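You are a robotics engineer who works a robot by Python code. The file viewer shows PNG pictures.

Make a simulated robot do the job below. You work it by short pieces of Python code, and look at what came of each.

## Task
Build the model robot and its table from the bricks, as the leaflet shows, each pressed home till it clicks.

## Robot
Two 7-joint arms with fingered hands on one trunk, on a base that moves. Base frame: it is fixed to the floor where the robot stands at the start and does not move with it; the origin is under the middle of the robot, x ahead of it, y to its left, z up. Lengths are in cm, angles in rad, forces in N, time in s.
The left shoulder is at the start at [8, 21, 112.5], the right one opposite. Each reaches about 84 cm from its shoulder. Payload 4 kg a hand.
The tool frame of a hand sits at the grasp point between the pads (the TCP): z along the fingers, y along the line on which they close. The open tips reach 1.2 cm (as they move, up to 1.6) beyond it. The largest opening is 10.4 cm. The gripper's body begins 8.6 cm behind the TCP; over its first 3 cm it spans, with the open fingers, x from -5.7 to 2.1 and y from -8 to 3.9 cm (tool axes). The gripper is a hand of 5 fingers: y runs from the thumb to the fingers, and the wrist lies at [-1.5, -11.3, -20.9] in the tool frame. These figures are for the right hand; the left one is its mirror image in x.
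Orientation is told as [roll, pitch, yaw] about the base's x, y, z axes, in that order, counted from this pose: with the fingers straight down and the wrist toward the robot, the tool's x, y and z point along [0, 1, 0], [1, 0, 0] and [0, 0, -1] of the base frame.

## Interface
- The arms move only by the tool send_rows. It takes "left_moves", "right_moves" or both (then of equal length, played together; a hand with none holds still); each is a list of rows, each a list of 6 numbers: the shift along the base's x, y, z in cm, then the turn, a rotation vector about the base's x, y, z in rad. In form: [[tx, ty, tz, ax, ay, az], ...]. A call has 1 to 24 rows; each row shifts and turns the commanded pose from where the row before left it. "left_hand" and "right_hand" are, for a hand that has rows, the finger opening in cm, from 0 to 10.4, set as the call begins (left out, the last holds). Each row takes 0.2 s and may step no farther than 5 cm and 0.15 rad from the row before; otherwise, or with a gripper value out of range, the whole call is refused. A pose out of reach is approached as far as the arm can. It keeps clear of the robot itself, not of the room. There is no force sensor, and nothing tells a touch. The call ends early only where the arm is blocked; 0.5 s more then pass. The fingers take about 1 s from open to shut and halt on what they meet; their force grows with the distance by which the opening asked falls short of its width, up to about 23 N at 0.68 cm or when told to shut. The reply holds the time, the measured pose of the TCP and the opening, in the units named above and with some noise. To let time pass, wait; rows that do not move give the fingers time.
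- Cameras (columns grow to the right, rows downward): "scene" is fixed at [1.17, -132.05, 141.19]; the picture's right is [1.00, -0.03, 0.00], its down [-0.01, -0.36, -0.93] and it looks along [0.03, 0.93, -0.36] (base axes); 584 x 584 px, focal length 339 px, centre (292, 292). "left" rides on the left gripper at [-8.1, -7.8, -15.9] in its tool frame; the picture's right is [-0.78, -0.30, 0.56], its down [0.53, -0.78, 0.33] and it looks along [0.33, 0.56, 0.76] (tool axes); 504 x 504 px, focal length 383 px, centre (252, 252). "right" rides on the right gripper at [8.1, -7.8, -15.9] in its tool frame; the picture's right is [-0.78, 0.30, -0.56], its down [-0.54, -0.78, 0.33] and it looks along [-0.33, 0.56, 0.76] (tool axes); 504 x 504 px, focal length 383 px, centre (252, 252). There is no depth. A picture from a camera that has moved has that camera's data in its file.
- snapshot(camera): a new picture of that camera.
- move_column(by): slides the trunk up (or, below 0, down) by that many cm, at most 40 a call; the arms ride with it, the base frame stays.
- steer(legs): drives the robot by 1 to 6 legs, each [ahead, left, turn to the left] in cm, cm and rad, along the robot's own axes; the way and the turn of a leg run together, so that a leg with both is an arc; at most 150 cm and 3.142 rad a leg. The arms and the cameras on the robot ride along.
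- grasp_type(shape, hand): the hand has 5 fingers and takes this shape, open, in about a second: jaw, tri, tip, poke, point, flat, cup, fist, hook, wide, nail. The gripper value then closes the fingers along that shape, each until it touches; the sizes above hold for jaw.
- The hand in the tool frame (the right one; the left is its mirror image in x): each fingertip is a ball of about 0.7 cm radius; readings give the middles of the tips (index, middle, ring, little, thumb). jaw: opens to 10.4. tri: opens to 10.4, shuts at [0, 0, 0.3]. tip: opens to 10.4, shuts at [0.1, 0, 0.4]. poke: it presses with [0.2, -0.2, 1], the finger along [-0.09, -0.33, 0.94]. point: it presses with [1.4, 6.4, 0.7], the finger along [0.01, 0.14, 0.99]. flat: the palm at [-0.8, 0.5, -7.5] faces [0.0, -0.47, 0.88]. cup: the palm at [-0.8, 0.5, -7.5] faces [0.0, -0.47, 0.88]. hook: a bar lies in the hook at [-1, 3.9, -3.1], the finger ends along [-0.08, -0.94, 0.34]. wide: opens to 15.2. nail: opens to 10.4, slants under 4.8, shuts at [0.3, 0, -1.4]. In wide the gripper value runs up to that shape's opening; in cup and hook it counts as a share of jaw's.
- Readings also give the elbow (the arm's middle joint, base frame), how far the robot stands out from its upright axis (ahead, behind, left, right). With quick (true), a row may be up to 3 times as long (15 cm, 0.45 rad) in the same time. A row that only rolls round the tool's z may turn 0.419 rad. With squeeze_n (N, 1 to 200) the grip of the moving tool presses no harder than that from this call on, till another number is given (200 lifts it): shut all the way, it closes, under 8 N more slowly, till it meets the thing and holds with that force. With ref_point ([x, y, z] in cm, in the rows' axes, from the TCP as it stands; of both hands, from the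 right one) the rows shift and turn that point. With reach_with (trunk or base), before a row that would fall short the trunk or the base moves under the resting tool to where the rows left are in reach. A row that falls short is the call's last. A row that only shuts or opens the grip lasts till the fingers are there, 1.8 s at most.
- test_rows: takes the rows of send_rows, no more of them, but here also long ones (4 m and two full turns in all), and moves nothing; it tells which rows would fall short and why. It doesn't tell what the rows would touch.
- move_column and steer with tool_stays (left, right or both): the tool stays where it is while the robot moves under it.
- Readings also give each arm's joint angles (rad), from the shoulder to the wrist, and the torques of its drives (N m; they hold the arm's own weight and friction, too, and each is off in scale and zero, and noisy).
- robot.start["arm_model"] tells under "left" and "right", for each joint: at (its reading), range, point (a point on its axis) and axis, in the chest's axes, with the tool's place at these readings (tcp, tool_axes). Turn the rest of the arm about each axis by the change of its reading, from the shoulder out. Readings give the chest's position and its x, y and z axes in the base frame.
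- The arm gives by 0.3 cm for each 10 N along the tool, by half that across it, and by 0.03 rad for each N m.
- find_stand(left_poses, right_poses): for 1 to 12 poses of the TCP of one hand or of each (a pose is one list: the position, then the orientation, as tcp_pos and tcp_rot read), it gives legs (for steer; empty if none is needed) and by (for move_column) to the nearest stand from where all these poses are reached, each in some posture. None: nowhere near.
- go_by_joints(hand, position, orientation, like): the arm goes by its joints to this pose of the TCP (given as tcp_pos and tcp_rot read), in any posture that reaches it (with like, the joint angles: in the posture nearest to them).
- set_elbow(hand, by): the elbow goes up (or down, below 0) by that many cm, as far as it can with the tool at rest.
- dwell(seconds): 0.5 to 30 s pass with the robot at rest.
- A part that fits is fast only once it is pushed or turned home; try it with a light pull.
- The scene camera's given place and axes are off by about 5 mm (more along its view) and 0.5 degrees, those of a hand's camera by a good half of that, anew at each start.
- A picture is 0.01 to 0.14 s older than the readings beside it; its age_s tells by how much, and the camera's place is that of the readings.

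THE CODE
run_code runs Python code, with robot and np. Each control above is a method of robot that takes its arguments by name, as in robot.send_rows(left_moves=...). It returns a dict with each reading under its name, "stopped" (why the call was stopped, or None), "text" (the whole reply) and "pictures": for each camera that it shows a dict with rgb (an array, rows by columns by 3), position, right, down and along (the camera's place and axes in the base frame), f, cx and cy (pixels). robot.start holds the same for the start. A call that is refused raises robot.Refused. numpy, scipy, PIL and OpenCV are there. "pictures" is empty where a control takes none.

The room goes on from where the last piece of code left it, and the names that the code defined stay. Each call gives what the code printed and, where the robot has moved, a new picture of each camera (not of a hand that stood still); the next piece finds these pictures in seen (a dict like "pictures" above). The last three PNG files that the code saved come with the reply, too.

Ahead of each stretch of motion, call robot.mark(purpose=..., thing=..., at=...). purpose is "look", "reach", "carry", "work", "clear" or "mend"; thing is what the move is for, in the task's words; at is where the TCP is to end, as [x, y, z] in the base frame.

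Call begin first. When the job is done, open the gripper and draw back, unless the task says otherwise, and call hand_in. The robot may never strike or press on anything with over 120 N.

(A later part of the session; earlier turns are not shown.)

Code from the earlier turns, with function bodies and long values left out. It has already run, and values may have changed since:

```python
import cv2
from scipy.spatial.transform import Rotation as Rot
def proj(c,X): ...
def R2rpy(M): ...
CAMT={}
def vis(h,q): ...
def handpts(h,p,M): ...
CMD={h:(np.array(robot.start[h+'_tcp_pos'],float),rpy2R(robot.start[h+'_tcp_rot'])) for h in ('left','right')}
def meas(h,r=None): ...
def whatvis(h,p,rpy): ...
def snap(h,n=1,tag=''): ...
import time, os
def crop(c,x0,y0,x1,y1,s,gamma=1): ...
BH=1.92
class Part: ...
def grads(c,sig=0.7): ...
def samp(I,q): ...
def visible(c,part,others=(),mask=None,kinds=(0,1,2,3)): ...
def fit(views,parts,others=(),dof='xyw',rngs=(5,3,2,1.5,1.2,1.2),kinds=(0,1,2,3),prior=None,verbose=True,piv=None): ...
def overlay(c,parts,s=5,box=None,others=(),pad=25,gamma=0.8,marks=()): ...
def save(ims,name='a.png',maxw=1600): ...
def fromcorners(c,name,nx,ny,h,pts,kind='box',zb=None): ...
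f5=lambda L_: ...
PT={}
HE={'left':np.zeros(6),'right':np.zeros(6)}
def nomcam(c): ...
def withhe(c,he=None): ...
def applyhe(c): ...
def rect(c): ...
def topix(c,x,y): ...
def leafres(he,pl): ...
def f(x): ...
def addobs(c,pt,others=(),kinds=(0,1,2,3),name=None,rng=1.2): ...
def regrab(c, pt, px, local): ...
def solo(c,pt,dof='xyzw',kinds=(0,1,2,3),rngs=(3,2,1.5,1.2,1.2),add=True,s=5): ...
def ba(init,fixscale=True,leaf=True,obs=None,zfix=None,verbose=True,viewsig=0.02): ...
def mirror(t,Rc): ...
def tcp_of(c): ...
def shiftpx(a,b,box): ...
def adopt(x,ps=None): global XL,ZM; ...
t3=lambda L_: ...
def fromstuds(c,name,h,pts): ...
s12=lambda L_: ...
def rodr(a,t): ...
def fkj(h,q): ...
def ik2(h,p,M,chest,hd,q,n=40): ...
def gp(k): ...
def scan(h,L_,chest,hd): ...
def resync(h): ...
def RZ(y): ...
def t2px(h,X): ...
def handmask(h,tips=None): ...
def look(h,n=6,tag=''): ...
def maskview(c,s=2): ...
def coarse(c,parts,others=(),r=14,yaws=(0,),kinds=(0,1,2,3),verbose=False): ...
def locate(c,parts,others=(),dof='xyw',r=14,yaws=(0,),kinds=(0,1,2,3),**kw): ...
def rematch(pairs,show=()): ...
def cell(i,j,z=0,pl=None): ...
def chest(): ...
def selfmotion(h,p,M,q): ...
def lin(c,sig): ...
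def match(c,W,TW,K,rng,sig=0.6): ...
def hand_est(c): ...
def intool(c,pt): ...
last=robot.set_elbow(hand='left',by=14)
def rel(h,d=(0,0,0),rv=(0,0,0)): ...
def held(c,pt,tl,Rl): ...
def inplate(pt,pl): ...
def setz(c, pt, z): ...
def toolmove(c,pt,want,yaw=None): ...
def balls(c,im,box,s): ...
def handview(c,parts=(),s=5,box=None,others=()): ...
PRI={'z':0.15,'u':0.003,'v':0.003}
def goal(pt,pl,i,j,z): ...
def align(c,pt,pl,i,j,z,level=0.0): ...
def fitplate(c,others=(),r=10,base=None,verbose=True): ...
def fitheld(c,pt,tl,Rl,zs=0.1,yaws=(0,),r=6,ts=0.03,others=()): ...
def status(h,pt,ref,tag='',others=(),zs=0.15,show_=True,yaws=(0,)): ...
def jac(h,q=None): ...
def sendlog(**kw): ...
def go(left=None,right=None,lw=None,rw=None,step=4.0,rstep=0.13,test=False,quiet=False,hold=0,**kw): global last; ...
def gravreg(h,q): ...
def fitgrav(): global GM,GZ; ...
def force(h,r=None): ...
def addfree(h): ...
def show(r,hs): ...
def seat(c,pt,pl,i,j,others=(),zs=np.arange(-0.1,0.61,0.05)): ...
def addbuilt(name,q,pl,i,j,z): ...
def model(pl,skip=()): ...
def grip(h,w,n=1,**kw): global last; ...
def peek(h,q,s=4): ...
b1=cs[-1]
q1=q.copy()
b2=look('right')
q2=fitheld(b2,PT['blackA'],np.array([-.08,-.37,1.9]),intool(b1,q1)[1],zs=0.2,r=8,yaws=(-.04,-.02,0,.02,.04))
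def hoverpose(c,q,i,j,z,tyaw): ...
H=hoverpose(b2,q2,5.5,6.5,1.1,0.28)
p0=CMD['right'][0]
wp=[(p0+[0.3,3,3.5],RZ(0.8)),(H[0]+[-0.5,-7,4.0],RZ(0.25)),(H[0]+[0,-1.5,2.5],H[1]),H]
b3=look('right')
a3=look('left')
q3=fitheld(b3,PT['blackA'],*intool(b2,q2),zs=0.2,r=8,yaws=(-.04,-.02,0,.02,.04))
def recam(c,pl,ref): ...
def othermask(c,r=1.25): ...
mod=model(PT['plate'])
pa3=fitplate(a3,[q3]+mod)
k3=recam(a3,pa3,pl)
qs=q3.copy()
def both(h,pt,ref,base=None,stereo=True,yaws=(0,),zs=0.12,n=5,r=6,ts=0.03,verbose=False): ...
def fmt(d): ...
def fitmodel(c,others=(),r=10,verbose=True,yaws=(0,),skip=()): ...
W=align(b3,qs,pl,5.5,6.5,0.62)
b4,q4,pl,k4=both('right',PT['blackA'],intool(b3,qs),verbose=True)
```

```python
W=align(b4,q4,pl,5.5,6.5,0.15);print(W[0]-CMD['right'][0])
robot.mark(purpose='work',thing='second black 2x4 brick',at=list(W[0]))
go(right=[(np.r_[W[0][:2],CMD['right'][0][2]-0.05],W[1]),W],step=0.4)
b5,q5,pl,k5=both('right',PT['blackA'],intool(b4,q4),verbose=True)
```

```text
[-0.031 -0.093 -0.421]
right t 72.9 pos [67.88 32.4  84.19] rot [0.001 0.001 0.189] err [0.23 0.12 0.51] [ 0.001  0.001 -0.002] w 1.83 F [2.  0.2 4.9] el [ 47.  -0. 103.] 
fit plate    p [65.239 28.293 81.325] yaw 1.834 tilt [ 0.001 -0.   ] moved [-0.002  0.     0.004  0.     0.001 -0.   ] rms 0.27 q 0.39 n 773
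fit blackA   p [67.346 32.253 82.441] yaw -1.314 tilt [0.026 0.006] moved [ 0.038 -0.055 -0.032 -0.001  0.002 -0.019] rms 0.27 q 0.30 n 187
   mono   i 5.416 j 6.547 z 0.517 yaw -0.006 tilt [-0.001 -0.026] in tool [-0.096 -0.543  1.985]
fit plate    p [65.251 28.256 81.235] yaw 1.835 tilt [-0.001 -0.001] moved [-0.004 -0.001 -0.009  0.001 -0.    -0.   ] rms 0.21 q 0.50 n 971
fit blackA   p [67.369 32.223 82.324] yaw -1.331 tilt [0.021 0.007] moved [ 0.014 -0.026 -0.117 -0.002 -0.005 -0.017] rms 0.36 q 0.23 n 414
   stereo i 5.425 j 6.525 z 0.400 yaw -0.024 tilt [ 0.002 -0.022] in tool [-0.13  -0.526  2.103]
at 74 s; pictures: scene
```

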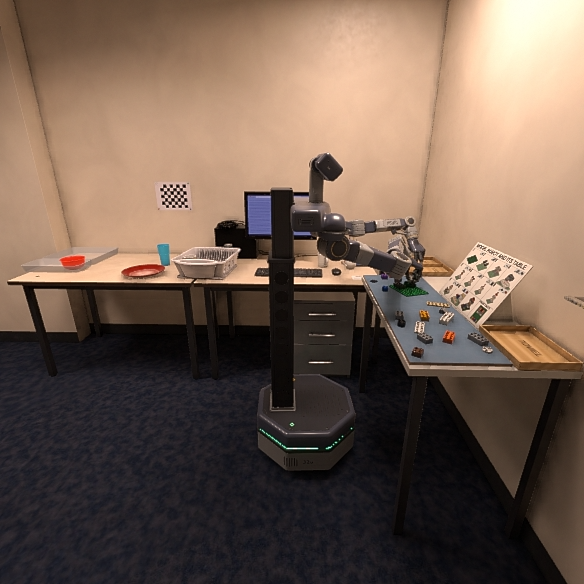

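```python
def upd(pl): PT['plate'].p[:2]=pl.p[:2];PT['plate'].R=Rot.from_euler('z',pl.yaw).as_matrix()
upd(pl)
for z0 in (0.25,0.45):
    q=goal(q5,pl,5.5,6.5,z0);fit([b5,k5],q,model(pl),dof='xyzuvw',rngs=(2,1.5,1.2,1.2));print(fmt(inplate(q,pl)),intool(b5,q)[0])
q=goal(q5,pl,5.5,6.5,0.25);fit([b5,k5],q,model(pl),dof='xyzuvw',rngs=(2,1.5,1.2,1.2),verbose=False);q5=q
save([handview(b5,[q5],4),overlay(k5,[q5],5)],'a.png',2000)
```

```text
fit blackA   p [67.447 32.227 82.273] yaw -1.312 tilt [0.013 0.   ] moved [-0.026  0.011  0.1   -0.     0.012 -0.004] rms 0.30 q 0.27 n 422
i 5.473 j 6.515 z 0.350 yaw -0.004 tilt [-0.003 -0.011] [-0.141 -0.449  2.153]
fit blackA   p [67.44  32.229 82.291] yaw -1.311 tilt [0.014 0.001] moved [-0.031  0.015 -0.083 -0.001  0.013 -0.004] rms 0.30 q 0.27 n 423
i 5.469 j 6.517 z 0.367 yaw -0.004 tilt [-0.003 -0.013] [-0.138 -0.455  2.135]
at 74 s; pictures: a.png
```

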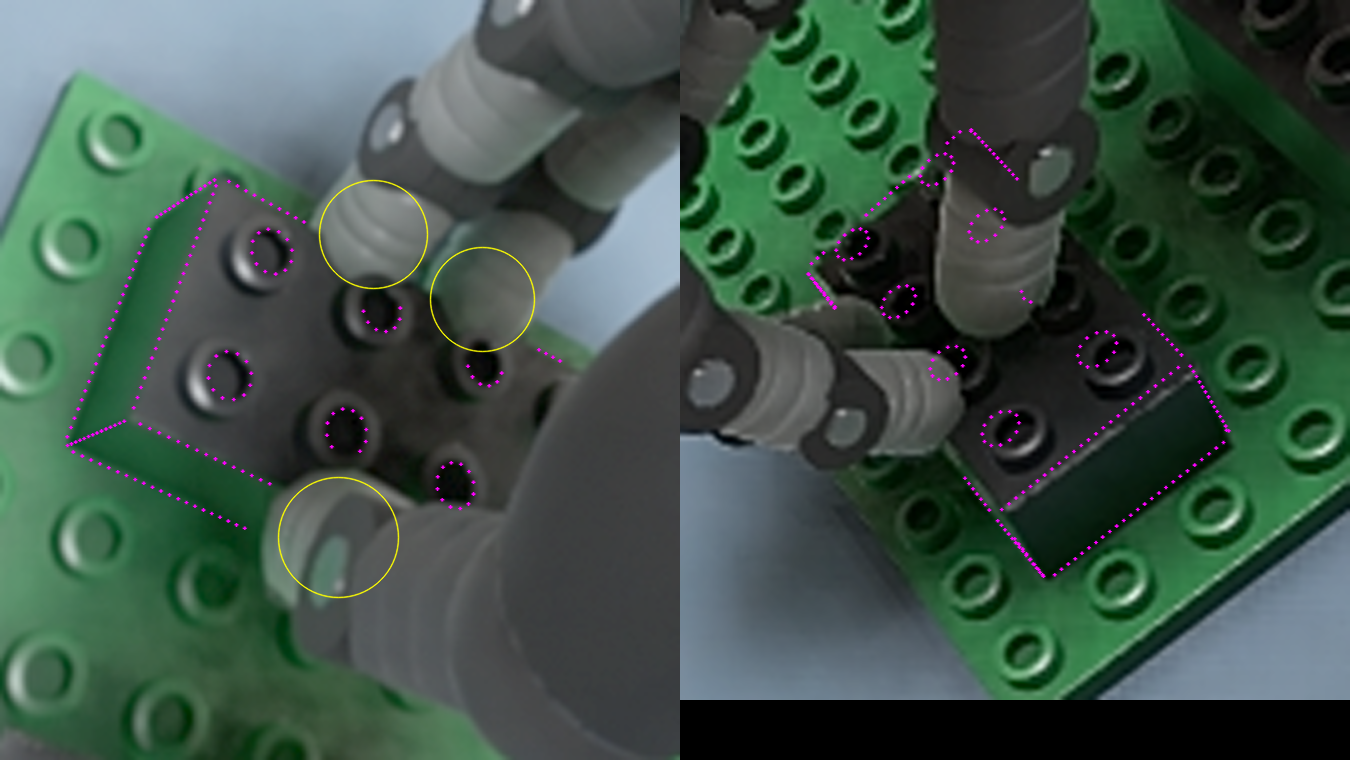

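```python
b6=look('right',2);a6=look('left',2)
save([crop(b6,144,230,314,420,4,.6),crop(a6,290,20,470,190,5,.6)],'a.png',2000)
print(tcp_of(b6)[0],CMD['right'][0])
```

```text
[67.765 32.508 84.75 ] [67.65  32.282 83.677]
at 76 s; pictures: a.png
```

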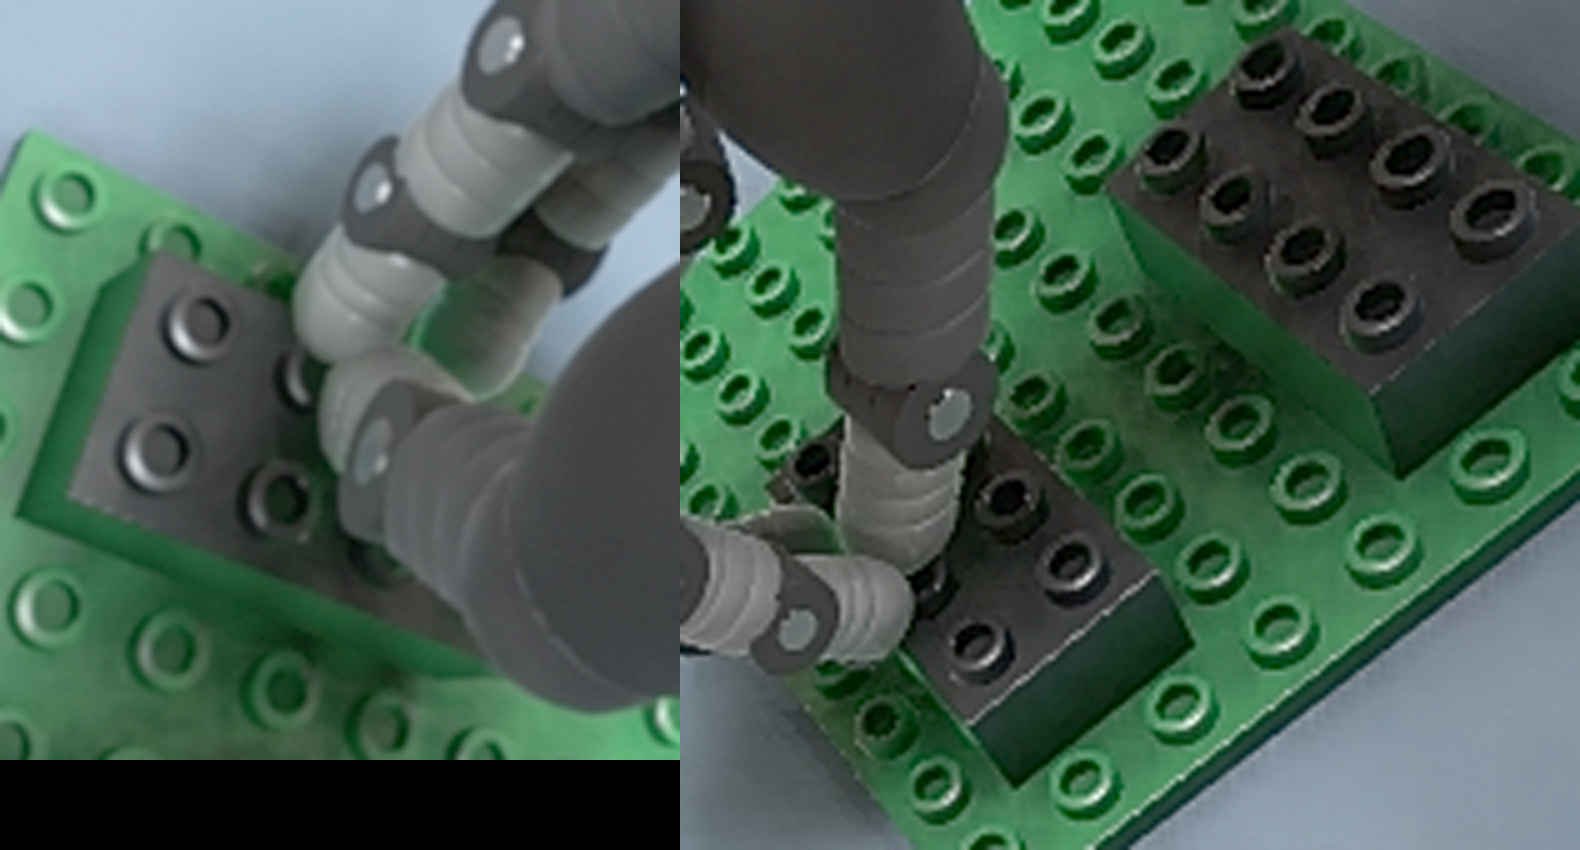

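```python
last=robot.dwell(seconds=0.5);show(last,['right'])
def seat2(views,pt,pl,i,j,z0,others=(),zs=np.arange(-0.1,0.61,0.05)):
    best=[]
    for z in zs+z0:
        q=goal(pt,pl,i,j,z);s=0;N=0
        for c in views:
            X,T,K=visible(c,q,others)
            if len(X)<5: continue
            m,n,w=match(c,q.p+X@q.R.T,T@q.R.T,K,1.2);r=((proj(c,q.p+X@q.R.T)-m)*n).sum(1);s+=(w/(1+(r/.4)**2)).sum();N+=len(w)
        best.append(s/max(N,1))
    q=goal(pt,pl,i,j,z0+zs[int(np.argmax(best))]);fit(views,q,others,dof='z',rngs=(1.2,1.2),verbose=False);z=float(inplate(q,pl)['z'])-z0
    q2=q.copy();fit(views,q2,others,dof='xyuvw',rngs=(1.5,1.2,1.2),verbose=False)
    print('   seat %.3f (score %.2f)  free fit:'%(z,max(best)),fmt(inplate(q2,pl)));return z,q
def check(h,pt,i,j,z0,stereo=True,n=4,pic=True):
    c=look(h,n);g=goal(pt,PT['plate'],i,j,z0);pl=fitmodel(c,[g],verbose=True,yaws=(-.02,0,.02),skip=(pt.name,));upd(pl);vs=[c]
    if stereo:
        o=look('left' if h=='right' else 'right',n);o['mask']=othermask(o);vs.append(recam(o,fitmodel(o,[g],verbose=True,skip=(pt.name,)),pl))
    z,q=seat2(vs,pt,pl,i,j,z0,model(pl,(pt.name,)))
    if pic: save([overlay(v,[q],5,others=model(pl,(pt.name,)),gamma=.65) for v in vs],'a.png',2000)
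    return c,q,pl,z
c,q,pl,z=check('right',q5,5.5,6.5,0)
```

```text
right t 78.8 pos [67.9  32.49 84.63] rot [ 0.005 -0.007  0.189] err [0.25 0.21 0.95] [ 0.006 -0.006 -0.002] w 0.64 F [0.8 1.8 9.9] el [ 48.   0. 103.] 
fit plate    p [65.773 28.605 81.431] yaw 1.862 tilt [-0.     0.001] moved [ 0.039  0.017  0.016  0.    -0.     0.001] rms 0.28 q 0.26 n 860
fit plate    p [66.215 28.658 81.161] yaw 1.859 tilt [0. 0.] moved [ 0.043 -0.014 -0.04   0.     0.    -0.   ] rms 0.30 q 0.23 n 1084
   seat -0.010 (score 0.13)  free fit: i 5.521 j 6.490 z -0.010 yaw 0.011 tilt [0.002 0.02 ]
at 80 s; pictures: scene, right, a.png
```

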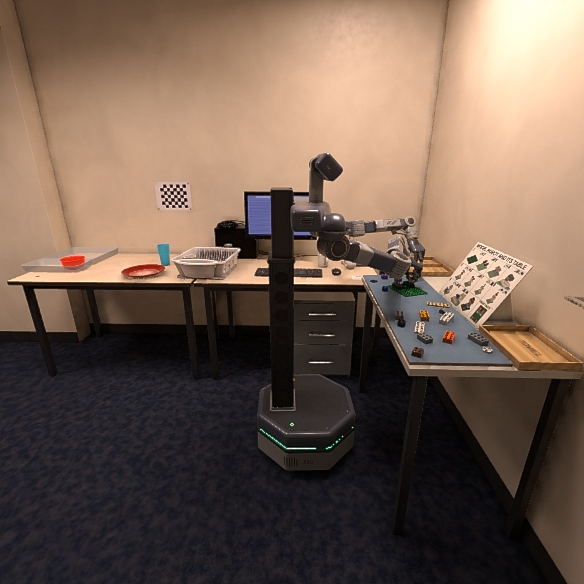

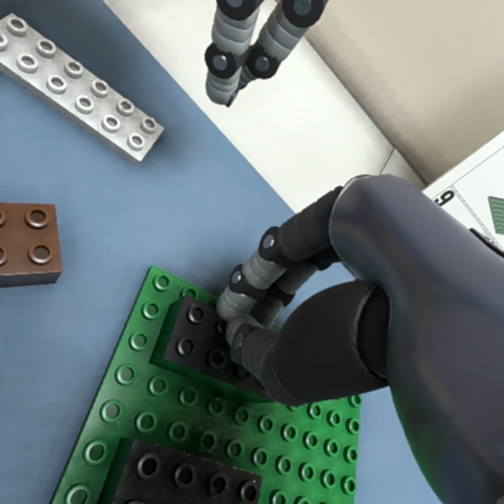

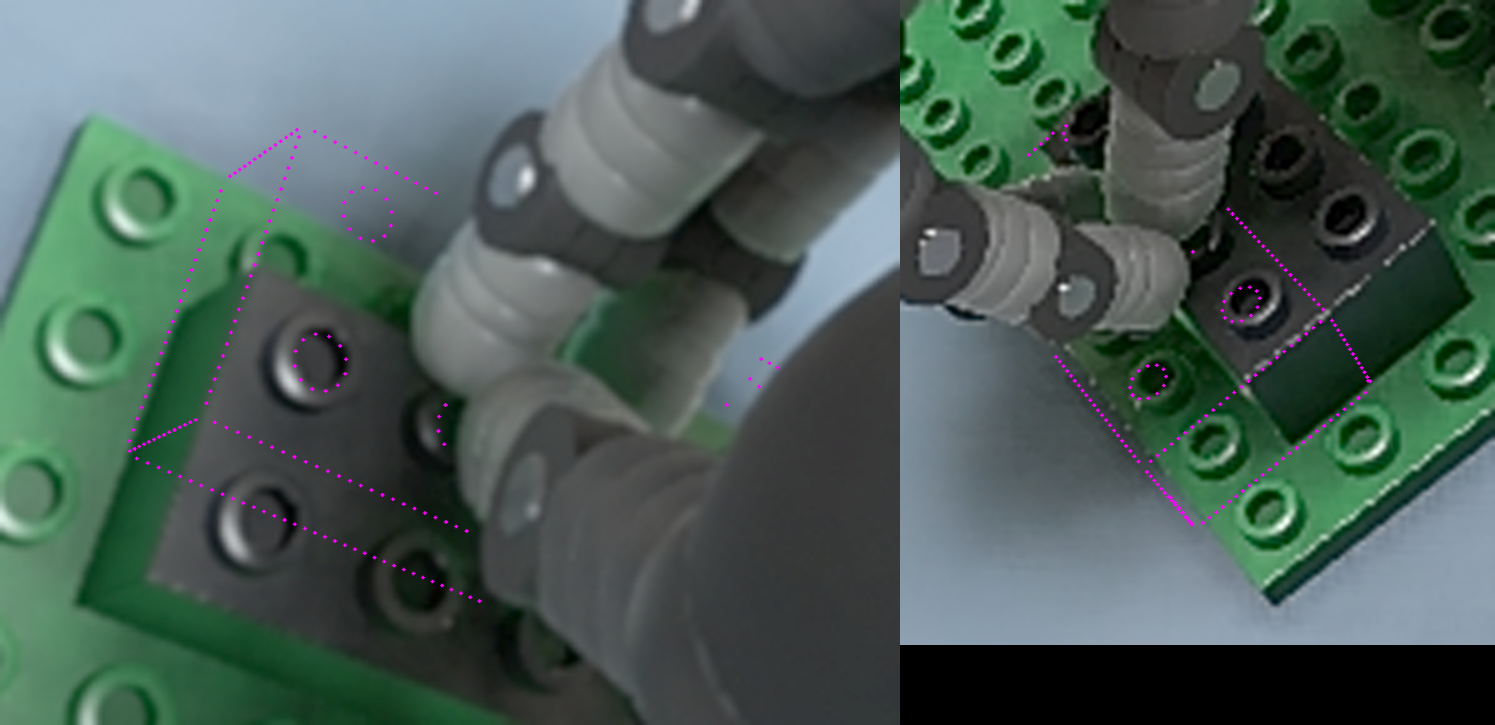

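```python
def fitmodel(c,others=(),r=24,verbose=True,yaws=np.arange(-.06,.061,.015),skip=()):
    pl=PT['plate'].copy();ps=[pl]+model(pl,skip);coarse(c,ps,others,r,yaws,kinds=(0,1,2))
    fit(c,ps,others,dof='xyzuvw',kinds=(0,1,2),prior=PRI,rngs=(3,2.4,2,1.5),verbose=False);fit(c,ps,others,dof='xyzuvw',prior=PRI,rngs=(1.5,1.2,1.2),verbose=verbose);return pl
PT['plate'].p[:2]=[64.6,28.2];PT['plate'].R=Rot.from_euler('z',1.86).as_matrix()
def check(h,pt,i,j,z0,stereo=True,n=4,pic=True):
    c=look(h,n);g=goal(pt,PT['plate'],i,j,z0);pl=fitmodel(c,[g],skip=(pt.name,));upd(pl);vs=[c];g=goal(pt,pl,i,j,z0)
    if stereo:
        o=look('left' if h=='right' else 'right',n);o['mask']=othermask(o);vs.append(recam(o,fitmodel(o,[g],skip=(pt.name,),r=12,yaws=(0,)),pl))
    z,q=seat2(vs,pt,pl,i,j,z0,model(pl,(pt.name,)))
    if pic: save([overlay(v,[q],5,others=model(pl,(pt.name,)),gamma=.65) for v in vs],'a.png',2000)
    return c,q,pl,z
c,q,pl,z=check('right',q5,5.5,6.5,0);print(intool(c,q)[0],c['tips'][[0,1,4]])
```

```text
fit plate    p [64.199 28.218 81.179] yaw 1.861 tilt [ 0. -0.] moved [-0.015  0.017  0.115 -0.     0.    -0.   ] rms 0.29 q 0.26 n 710
fit plate    p [64.513 28.135 81.14 ] yaw 1.859 tilt [ 0.001 -0.001] moved [-0.005 -0.011 -0.023  0.001  0.001 -0.   ] rms 0.24 q 0.45 n 1157
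   seat 0.467 (score 0.25)  free fit: i 5.500 j 6.460 z 0.467 yaw -0.000 tilt [ 0.015 -0.001]
[-0.125 -1.363  2.58 ] [[ 0.87  0.52  0.35]
 [-0.84  0.83  0.36]
 [-0.04 -0.43  0.  ]]
at 84 s; pictures: a.png
```

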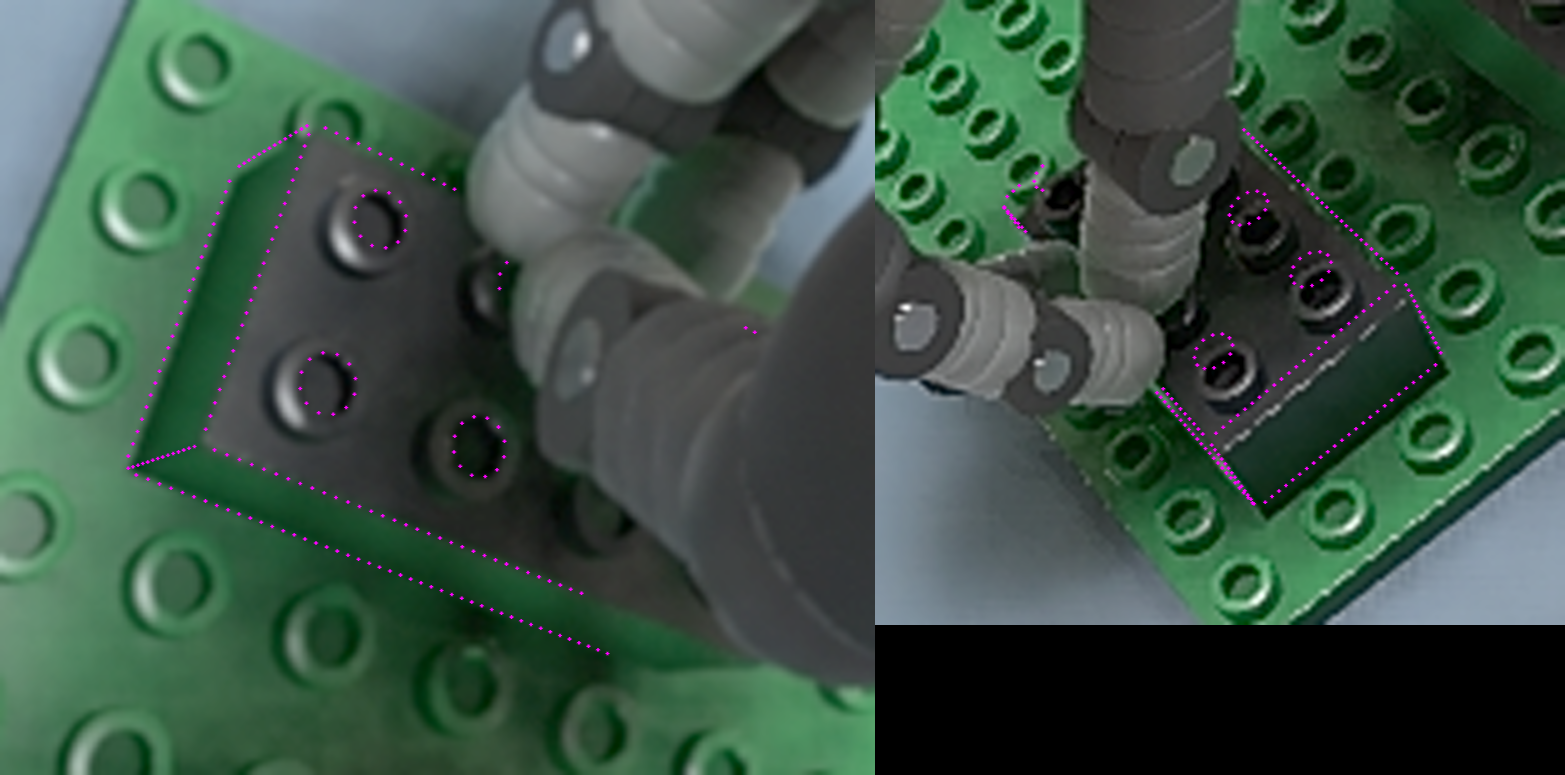

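```python
W=toolmove(c,q,(0,0,4.0));print(W[0]-CMD['right'][0])
go(right=[rel('right',(0,0,1.6)),rel('right',(W[0][0]-CMD['right'][0][0],W[0][1]-CMD['right'][0][1],2.1))],rw=0.7,step=1.0)
c,q,pl,z=check('right',q5,5.5,6.5,0);print(intool(c,q)[0],c['tips'][[0,1,4]])
save(overlay(c,[pl]+model(pl),4,others=[q]),'b.png')
```

```text
[-1.325 -0.383  1.41 ]
right t 87.7 pos [66.42 32.03 86.11] rot [-0.005  0.001  0.188] err [0.09 0.13 0.33] [-0.005  0.    -0.003] w 0.65 F [ 0.6  0.4 -0.6] el [ 48.  -1. 103.] 
fit plate    p [64.225 27.927 81.287] yaw 1.842 tilt [ 0.001 -0.   ] moved [-0.009  0.     0.015  0.     0.    -0.001] rms 0.28 q 0.38 n 901
fit plate    p [64.465 27.823 81.151] yaw 1.840 tilt [-0.001 -0.001] moved [-0.006 -0.006 -0.017  0.001 -0.    -0.001] rms 0.23 q 0.46 n 1206
   seat 0.011 (score 0.33)  free fit: i 5.509 j 6.495 z 0.011 yaw 0.002 tilt [ 0.003 -0.003]
[-0.124  0.151  4.272] [[ 0.79  1.03  0.42]
 [-0.91  1.02  0.42]
 [ 0.04 -1.09  0.26]]
at 90 s; pictures: scene, right, a.png, b.png
```

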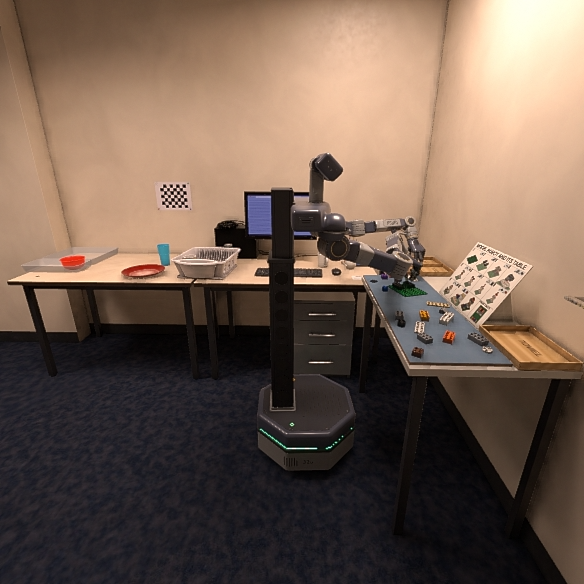

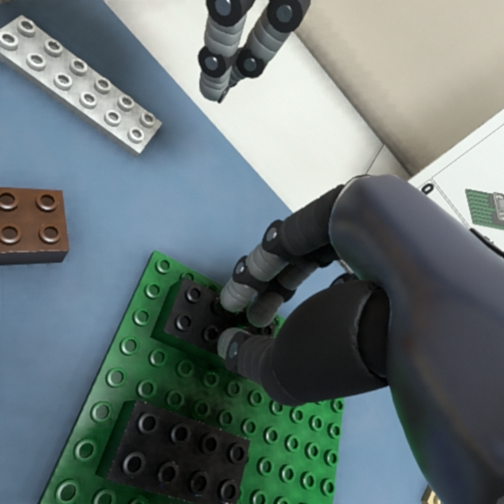

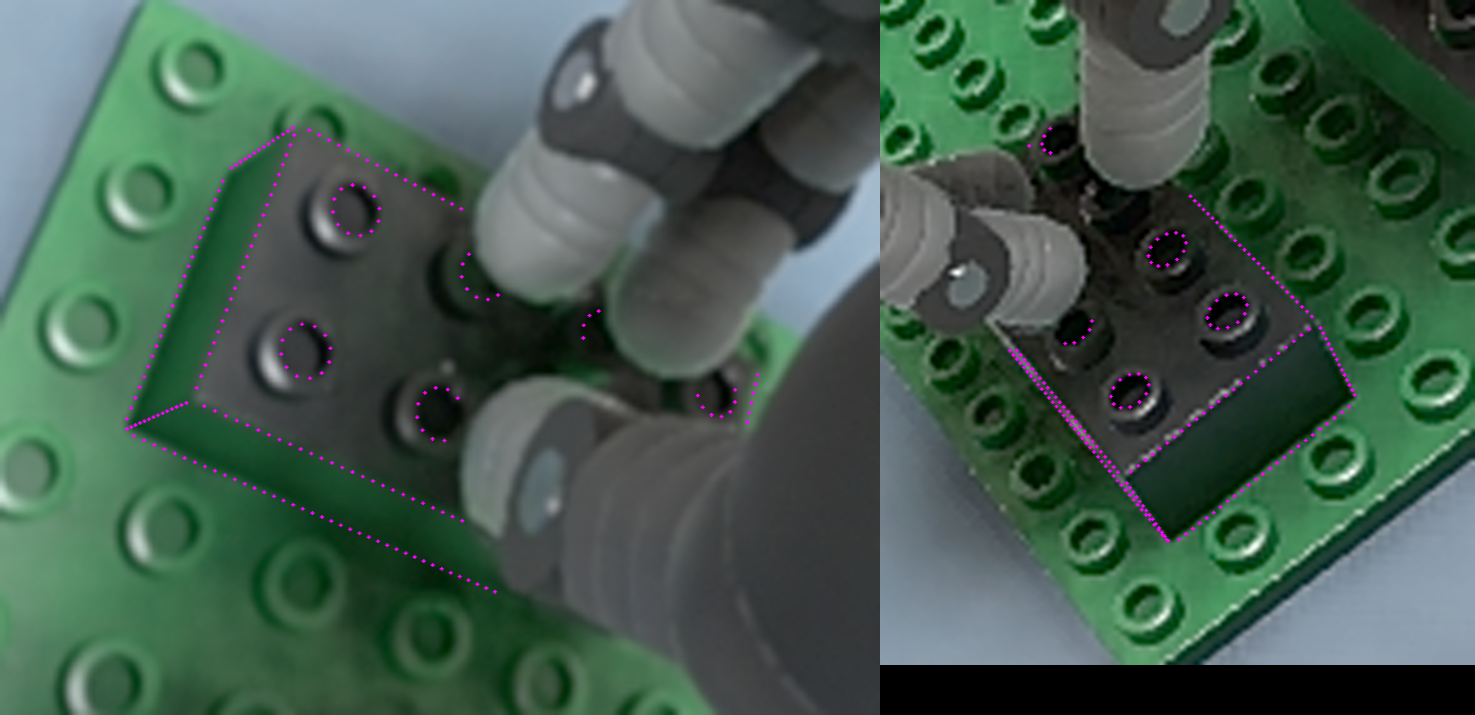

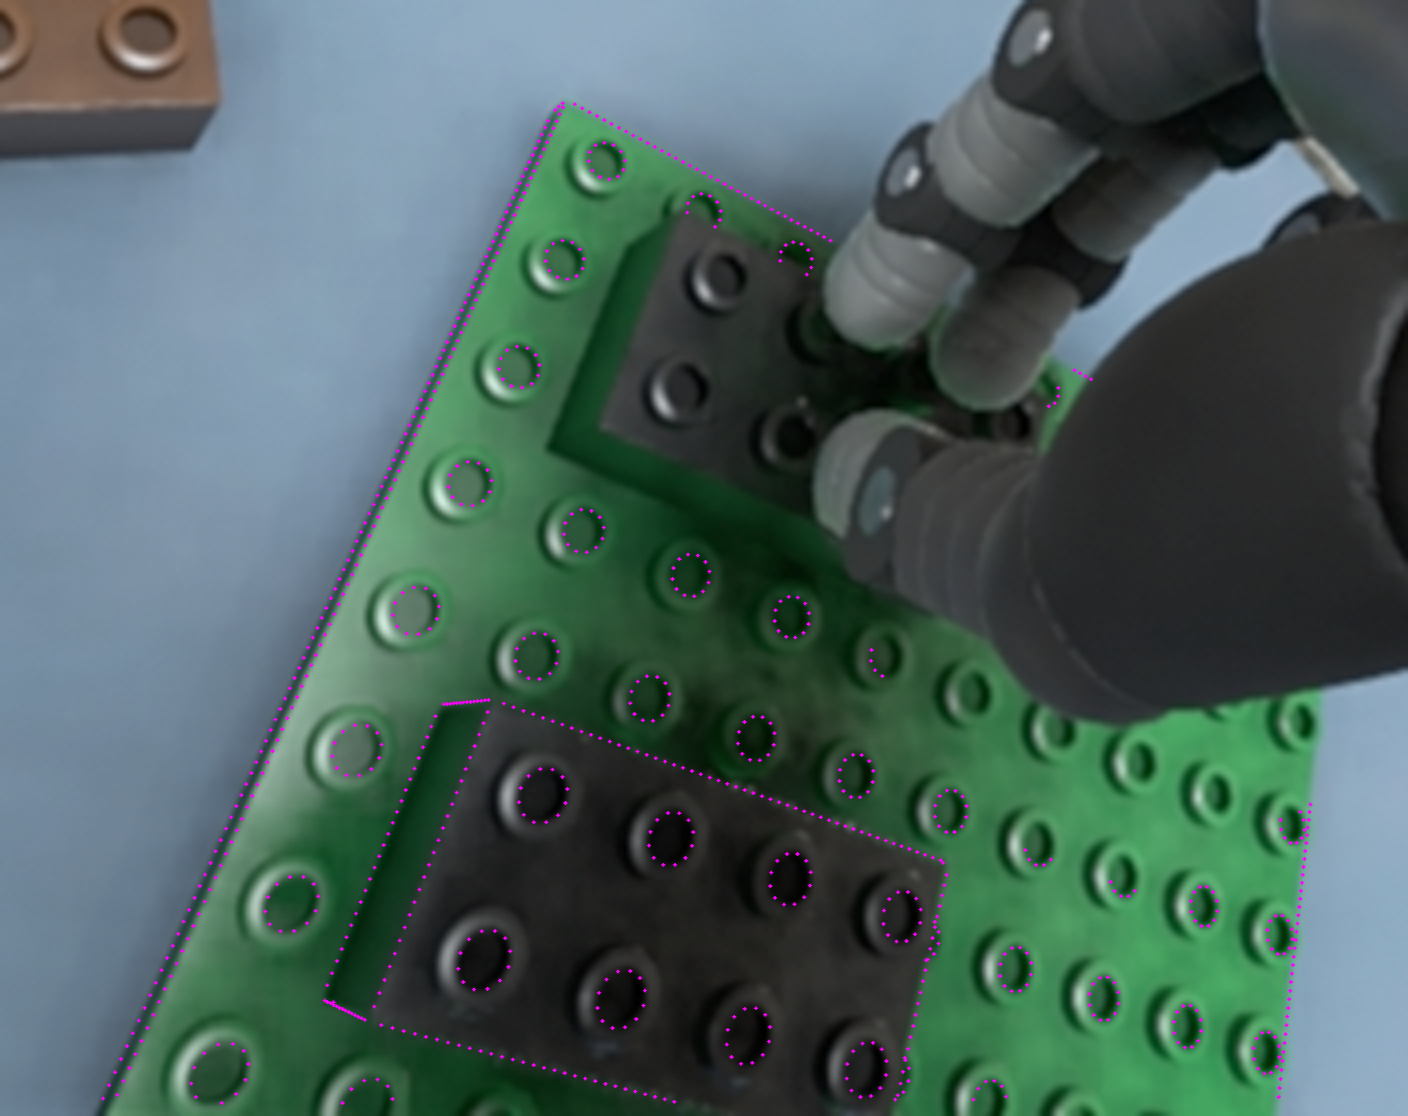

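```python
addbuilt('blackA',q,pl,5.5,6.5,0)
for k in range(3):
    o=look('left',1);o['mask']=othermask(o);p_=fitmodel(o,r=10,yaws=(0,));print(o['position'],o['r']);time.sleep(0.5)
last=robot.dwell(seconds=0.5);show(last,['left','right']);addfree('right')
o=look('left',1);o['mask']=othermask(o);p_=fitmodel(o,r=10,yaws=(0,))
last2=robot.dwell(seconds=0.5);print(last2['t'])
```

```text
fit plate    p [64.467 27.821 81.143] yaw 1.841 tilt [-0.001 -0.001] moved [-0.005 -0.007 -0.017  0.001 -0.    -0.   ] rms 0.25 q 0.44 n 1426
[ 63.489  52.631 105.497] {'stopped': None, 'text': 'taken', 'taken': ''}
fit plate    p [64.465 27.82  81.143] yaw 1.841 tilt [-0.001 -0.001] moved [-0.005 -0.005 -0.014  0.001 -0.    -0.001] rms 0.24 q 0.44 n 1432
[ 63.489  52.631 105.497] {'stopped': None, 'text': 'taken', 'taken': ''}
fit plate    p [64.466 27.815 81.139] yaw 1.841 tilt [-0.001 -0.001] moved [-0.005 -0.007 -0.015  0.001 -0.    -0.   ] rms 0.25 q 0.44 n 1433
[ 63.489  52.631 105.497] {'stopped': None, 'text': 'taken', 'taken': ''}
left t 96.8 pos [73.05 46.48 89.28] rot [ 0.001 -0.001 -1.375] err [-0.09 -0.01 -0.15] [-0.001 -0.001 -0.001] w 9.71 F [ 0.3 -0.2 -0.1] el [ 42.  56. 108.] 
right t 96.8 pos [66.37 31.99 86.15] rot [-0.005  0.001  0.188] err [0.04 0.09 0.37] [-0.005  0.    -0.003] w 0.65 F [-0.1 -0.1  0.2] el [ 48.  -1. 103.] 
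fit plate    p [64.467 27.817 81.141] yaw 1.841 tilt [-0.001 -0.001] moved [-0.005 -0.006 -0.013  0.001 -0.    -0.   ] rms 0.24 q 0.45 n 1443
98.0
at 98 s; pictures: scene
```

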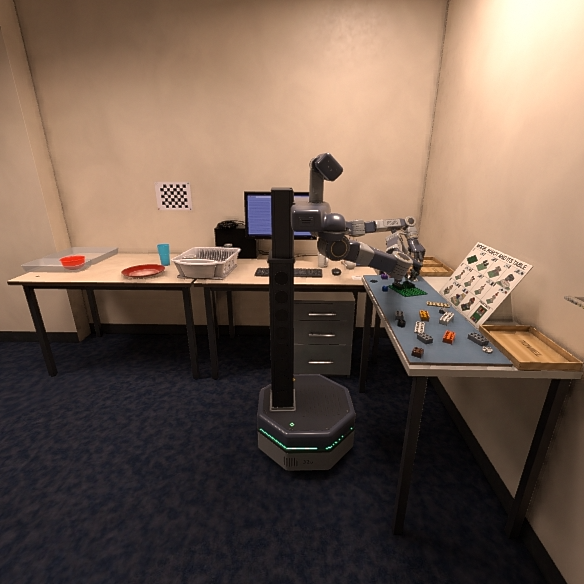

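```python
upd(p_);PT['plate'].p[:2]=[64.4,27.87]
pa_=PT['wplA'];H=(pa_.p+[0,0,6.5],RZ(pa_.yaw-np.pi/2));p0=CMD['right'][0]
robot.mark(purpose='reach',thing='first white 2x6 plate',at=list(pa_.p+[0,0,0.5]))
go(right=[(p0+[-0.5,-2,3],RZ(0.17)),(H[0]+[1,5,2.5],RZ(-0.35)),(H[0]+[0,0,1.5],H[1])])
last=robot.grasp_type(shape='nail',hand='right');print(last['right_fingertips'],last['right_grip_width'])
go(right=[(H[0]+[0,0,-2.5],H[1])],rw=4.2,step=1.2);print(last['right_fingertips']);addfree('right')
b=look('right');save(maskview(b,3))
```

```text
right t 101.4 pos [ 54.15 -15.    89.49] rot [-0.002  0.003 -0.431] err [-0.11  0.06  0.19] [-0.001  0.004 -0.001] w 0.65 F [-0.2  0.1  0.3] el [ 25. -31.  96.] 
[[0.08, 5.76, 0.31], [-1.02, -0.4, -4.52], [-2.54, -0.65, -5.61], [-3.64, -0.82, -6.22], [-0.03, -5.77, 0.19]] 9.86
right t 103.7 pos [ 54.18 -14.88  85.56] rot [-0.002  0.001 -0.431] err [-0.08  0.18  0.26] [-0.001  0.002 -0.001] w 4.33 F [-0.4 -0.1  1. ] el [ 23. -30.  94.] 
[[0.1, 2.88, -1.36], [-0.89, -0.32, -4.63], [-2.54, -0.65, -5.61], [-3.59, -0.84, -6.19], [0.1, -2.93, -1.54]]
at 104 s; pictures: scene, right, a.png
```

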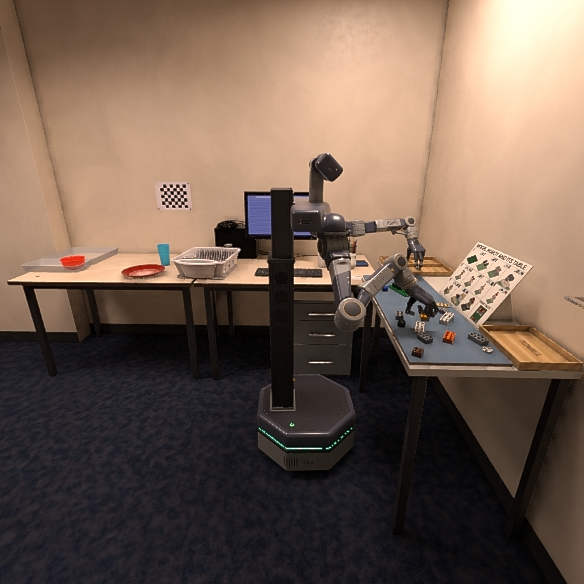

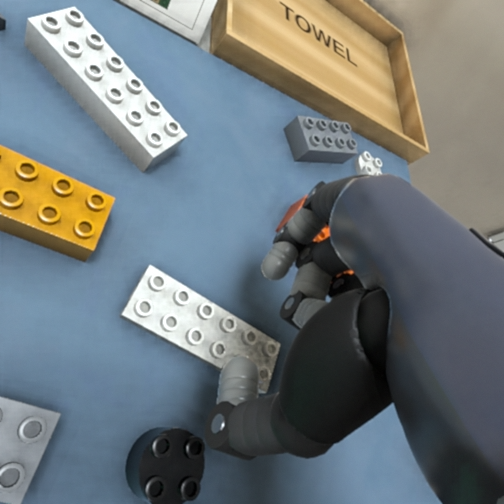

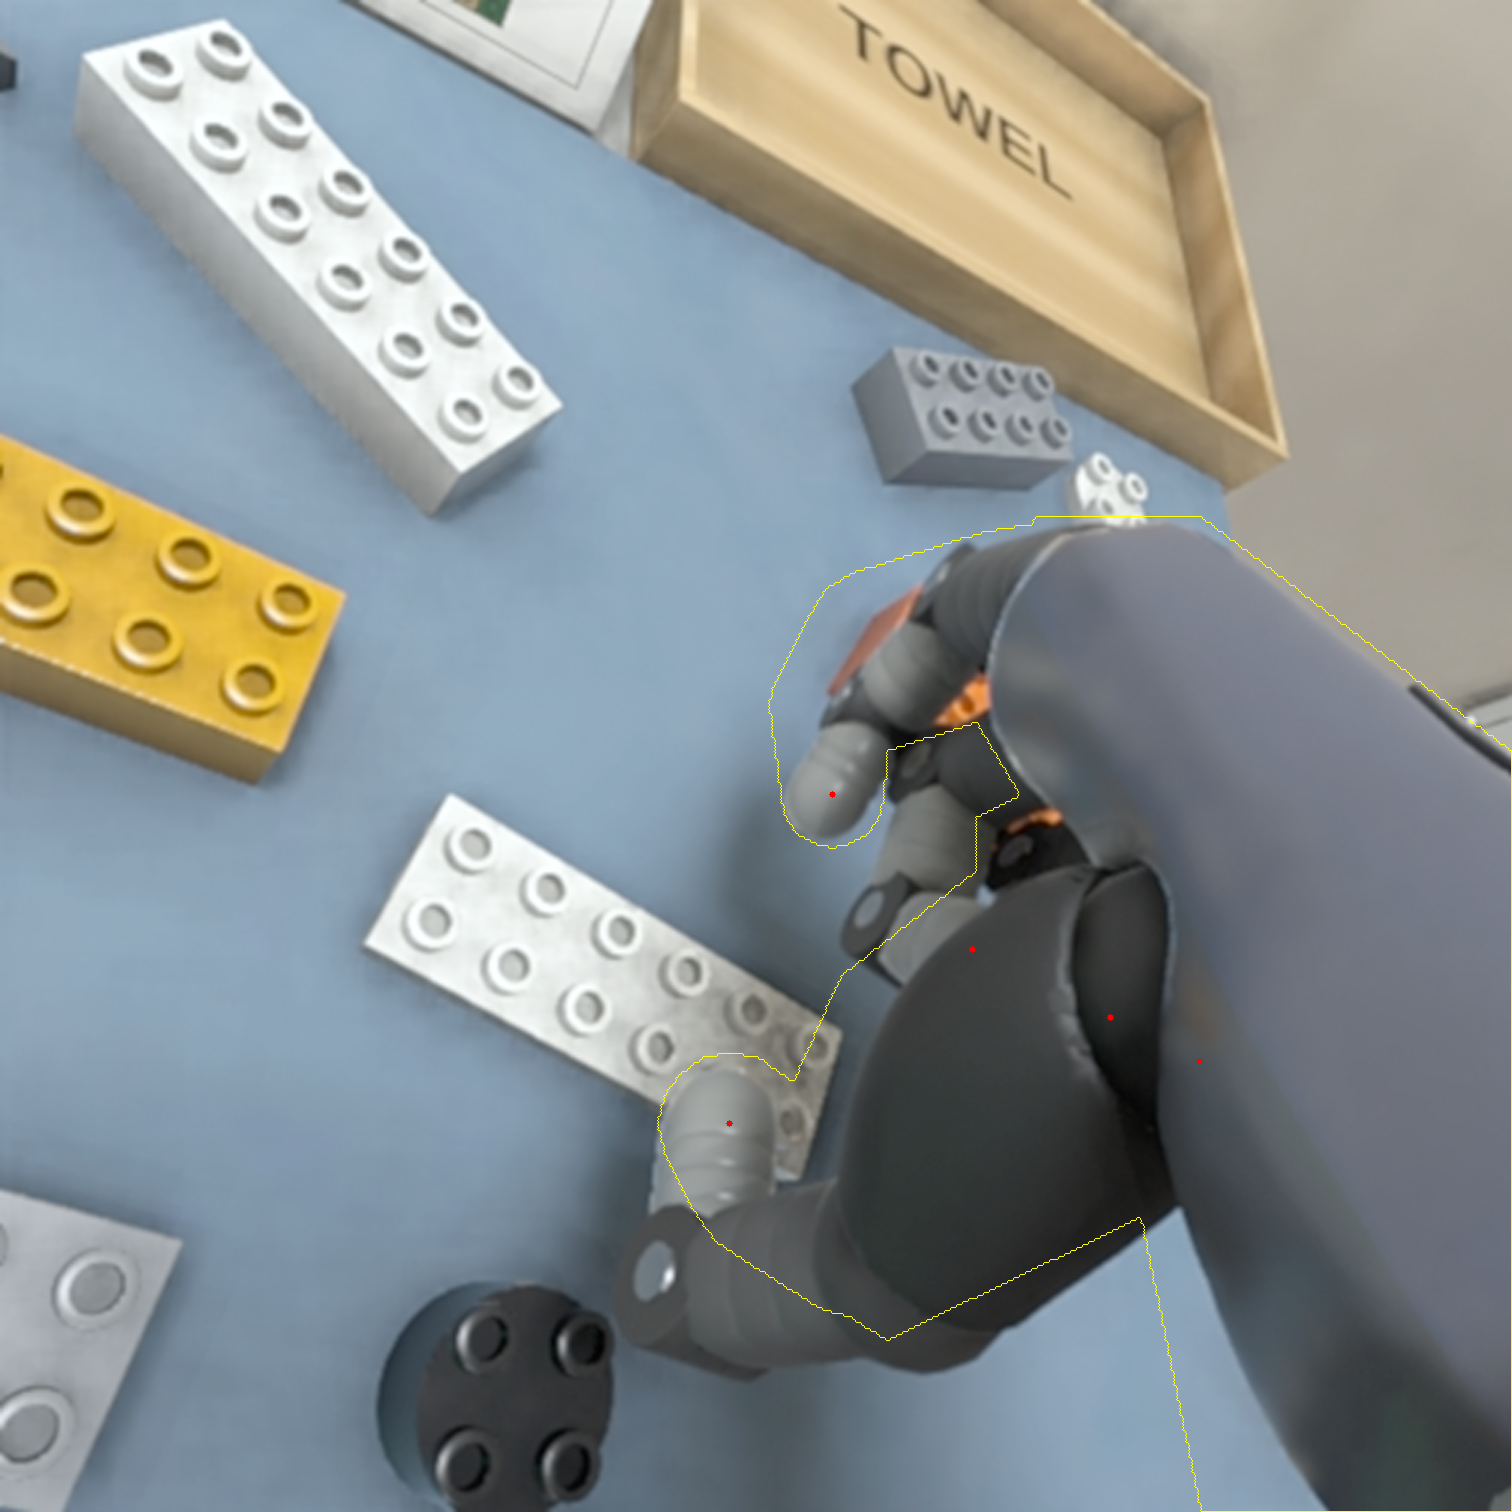

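```python
def px2tool(h,u,v,x):
    t,Rc=CAMT[h];e=HE[h];B=Rc@Rot.from_rotvec(e[3:]).as_matrix();o=t+Rc@e[:3];d=B@np.array([(u-252)/383.3,(v-252)/383.3,1]);return o+d*(x-o[0])/d[0]
print('thumb IP',px2tool('right',218,423,0.95),'index DIP',px2tool('right',280,234,0.9),'index PIP',px2tool('right',312,190,1.1),'middle DIP',px2tool('right',290,302,-0.1),'middle PIP',px2tool('right',305,255,0))
_hm=handmask
def handmask(h,tips=None):
    m=_hm(h,tips)
    if last[h+'_shape'] in('nail','tip'):
        k=np.zeros_like(m);cv2.fillPoly(k,[np.array([(292,245),(345,240),(345,290),(300,332),(277,315),(280,295),(292,280)])],1)
        if last[h+'_shape']=='nail':
            q=t2px(h,np.array(last[h+'_fingertips'])[4])[0];q=np.array([504-q[0],q[1]]) if h=='left' else q;ip=q+[-20,52]
            cv2.line(k,tuple(int(v) for v in q),tuple(int(v) for v in ip),1,46);cv2.line(k,tuple(int(v) for v in ip+[8,6]),(305,425),1,62)
        m=m|(k[:,::-1] if h=='left' else k)
    return m
b['mask']=handmask('right')
PT['bround']=fromstuds(b,'bround',BH,t3([(463,1467),(567,1467),(585,1342),(482,1338)]))
ims=[]
for k in ('wplA','bround','yellow','white6','gray3A'):
    locate(b,PT[k],r=14 if k!='gray3A' else 24,yaws=(-.03,0,.03) if k!='gray3A' else np.arange(-.15,.16,.03));print('    ',intool(b,PT[k])[0]);ims.append(overlay(b,[PT[k]],4,pad=10))
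save(ims)
```

```text
thumb IP [ 0.95  -5.217 -2.442] index DIP [ 0.9    4.021 -2.068] index PIP [ 1.1    5.696 -4.119] middle DIP [-0.1    0.315 -3.133] middle PIP [ 0.     2.743 -3.4  ]
fit wplA     p [ 54.292 -14.837  81.301] yaw 1.142 tilt [0. 0.] moved [-0.007 -0.037  0.001] rms 0.18 q 0.54 n 348
     [0.075 0.141 4.405]
fit bround   p [ 47.904 -12.265  81.301] yaw -1.718 tilt [0. 0.] moved [ 0.005 -0.025 -0.013] rms 0.31 q 0.30 n 155
     [-0.251 -6.737  4.419]
fit yellow   p [59.748 -5.219 81.429] yaw 1.326 tilt [0. 0.] moved [0.036 0.044 0.004] rms 0.26 q 0.46 n 219
     [11.092  1.087  4.257]
fit white6   p [68.017 -8.035 81.301] yaw 0.858 tilt [0. 0.] moved [-0.014  0.028  0.001] rms 0.16 q 0.54 n 469
     [11.982  9.778  4.367]
fit gray3A   p [49.611 -4.601 81.429] yaw 1.253 tilt [0. 0.] moved [-0.023  0.065  0.008] rms 0.18 q 0.64 n 66
     [ 7.426 -8.383  4.282]
at 104 s; pictures: a.png
```

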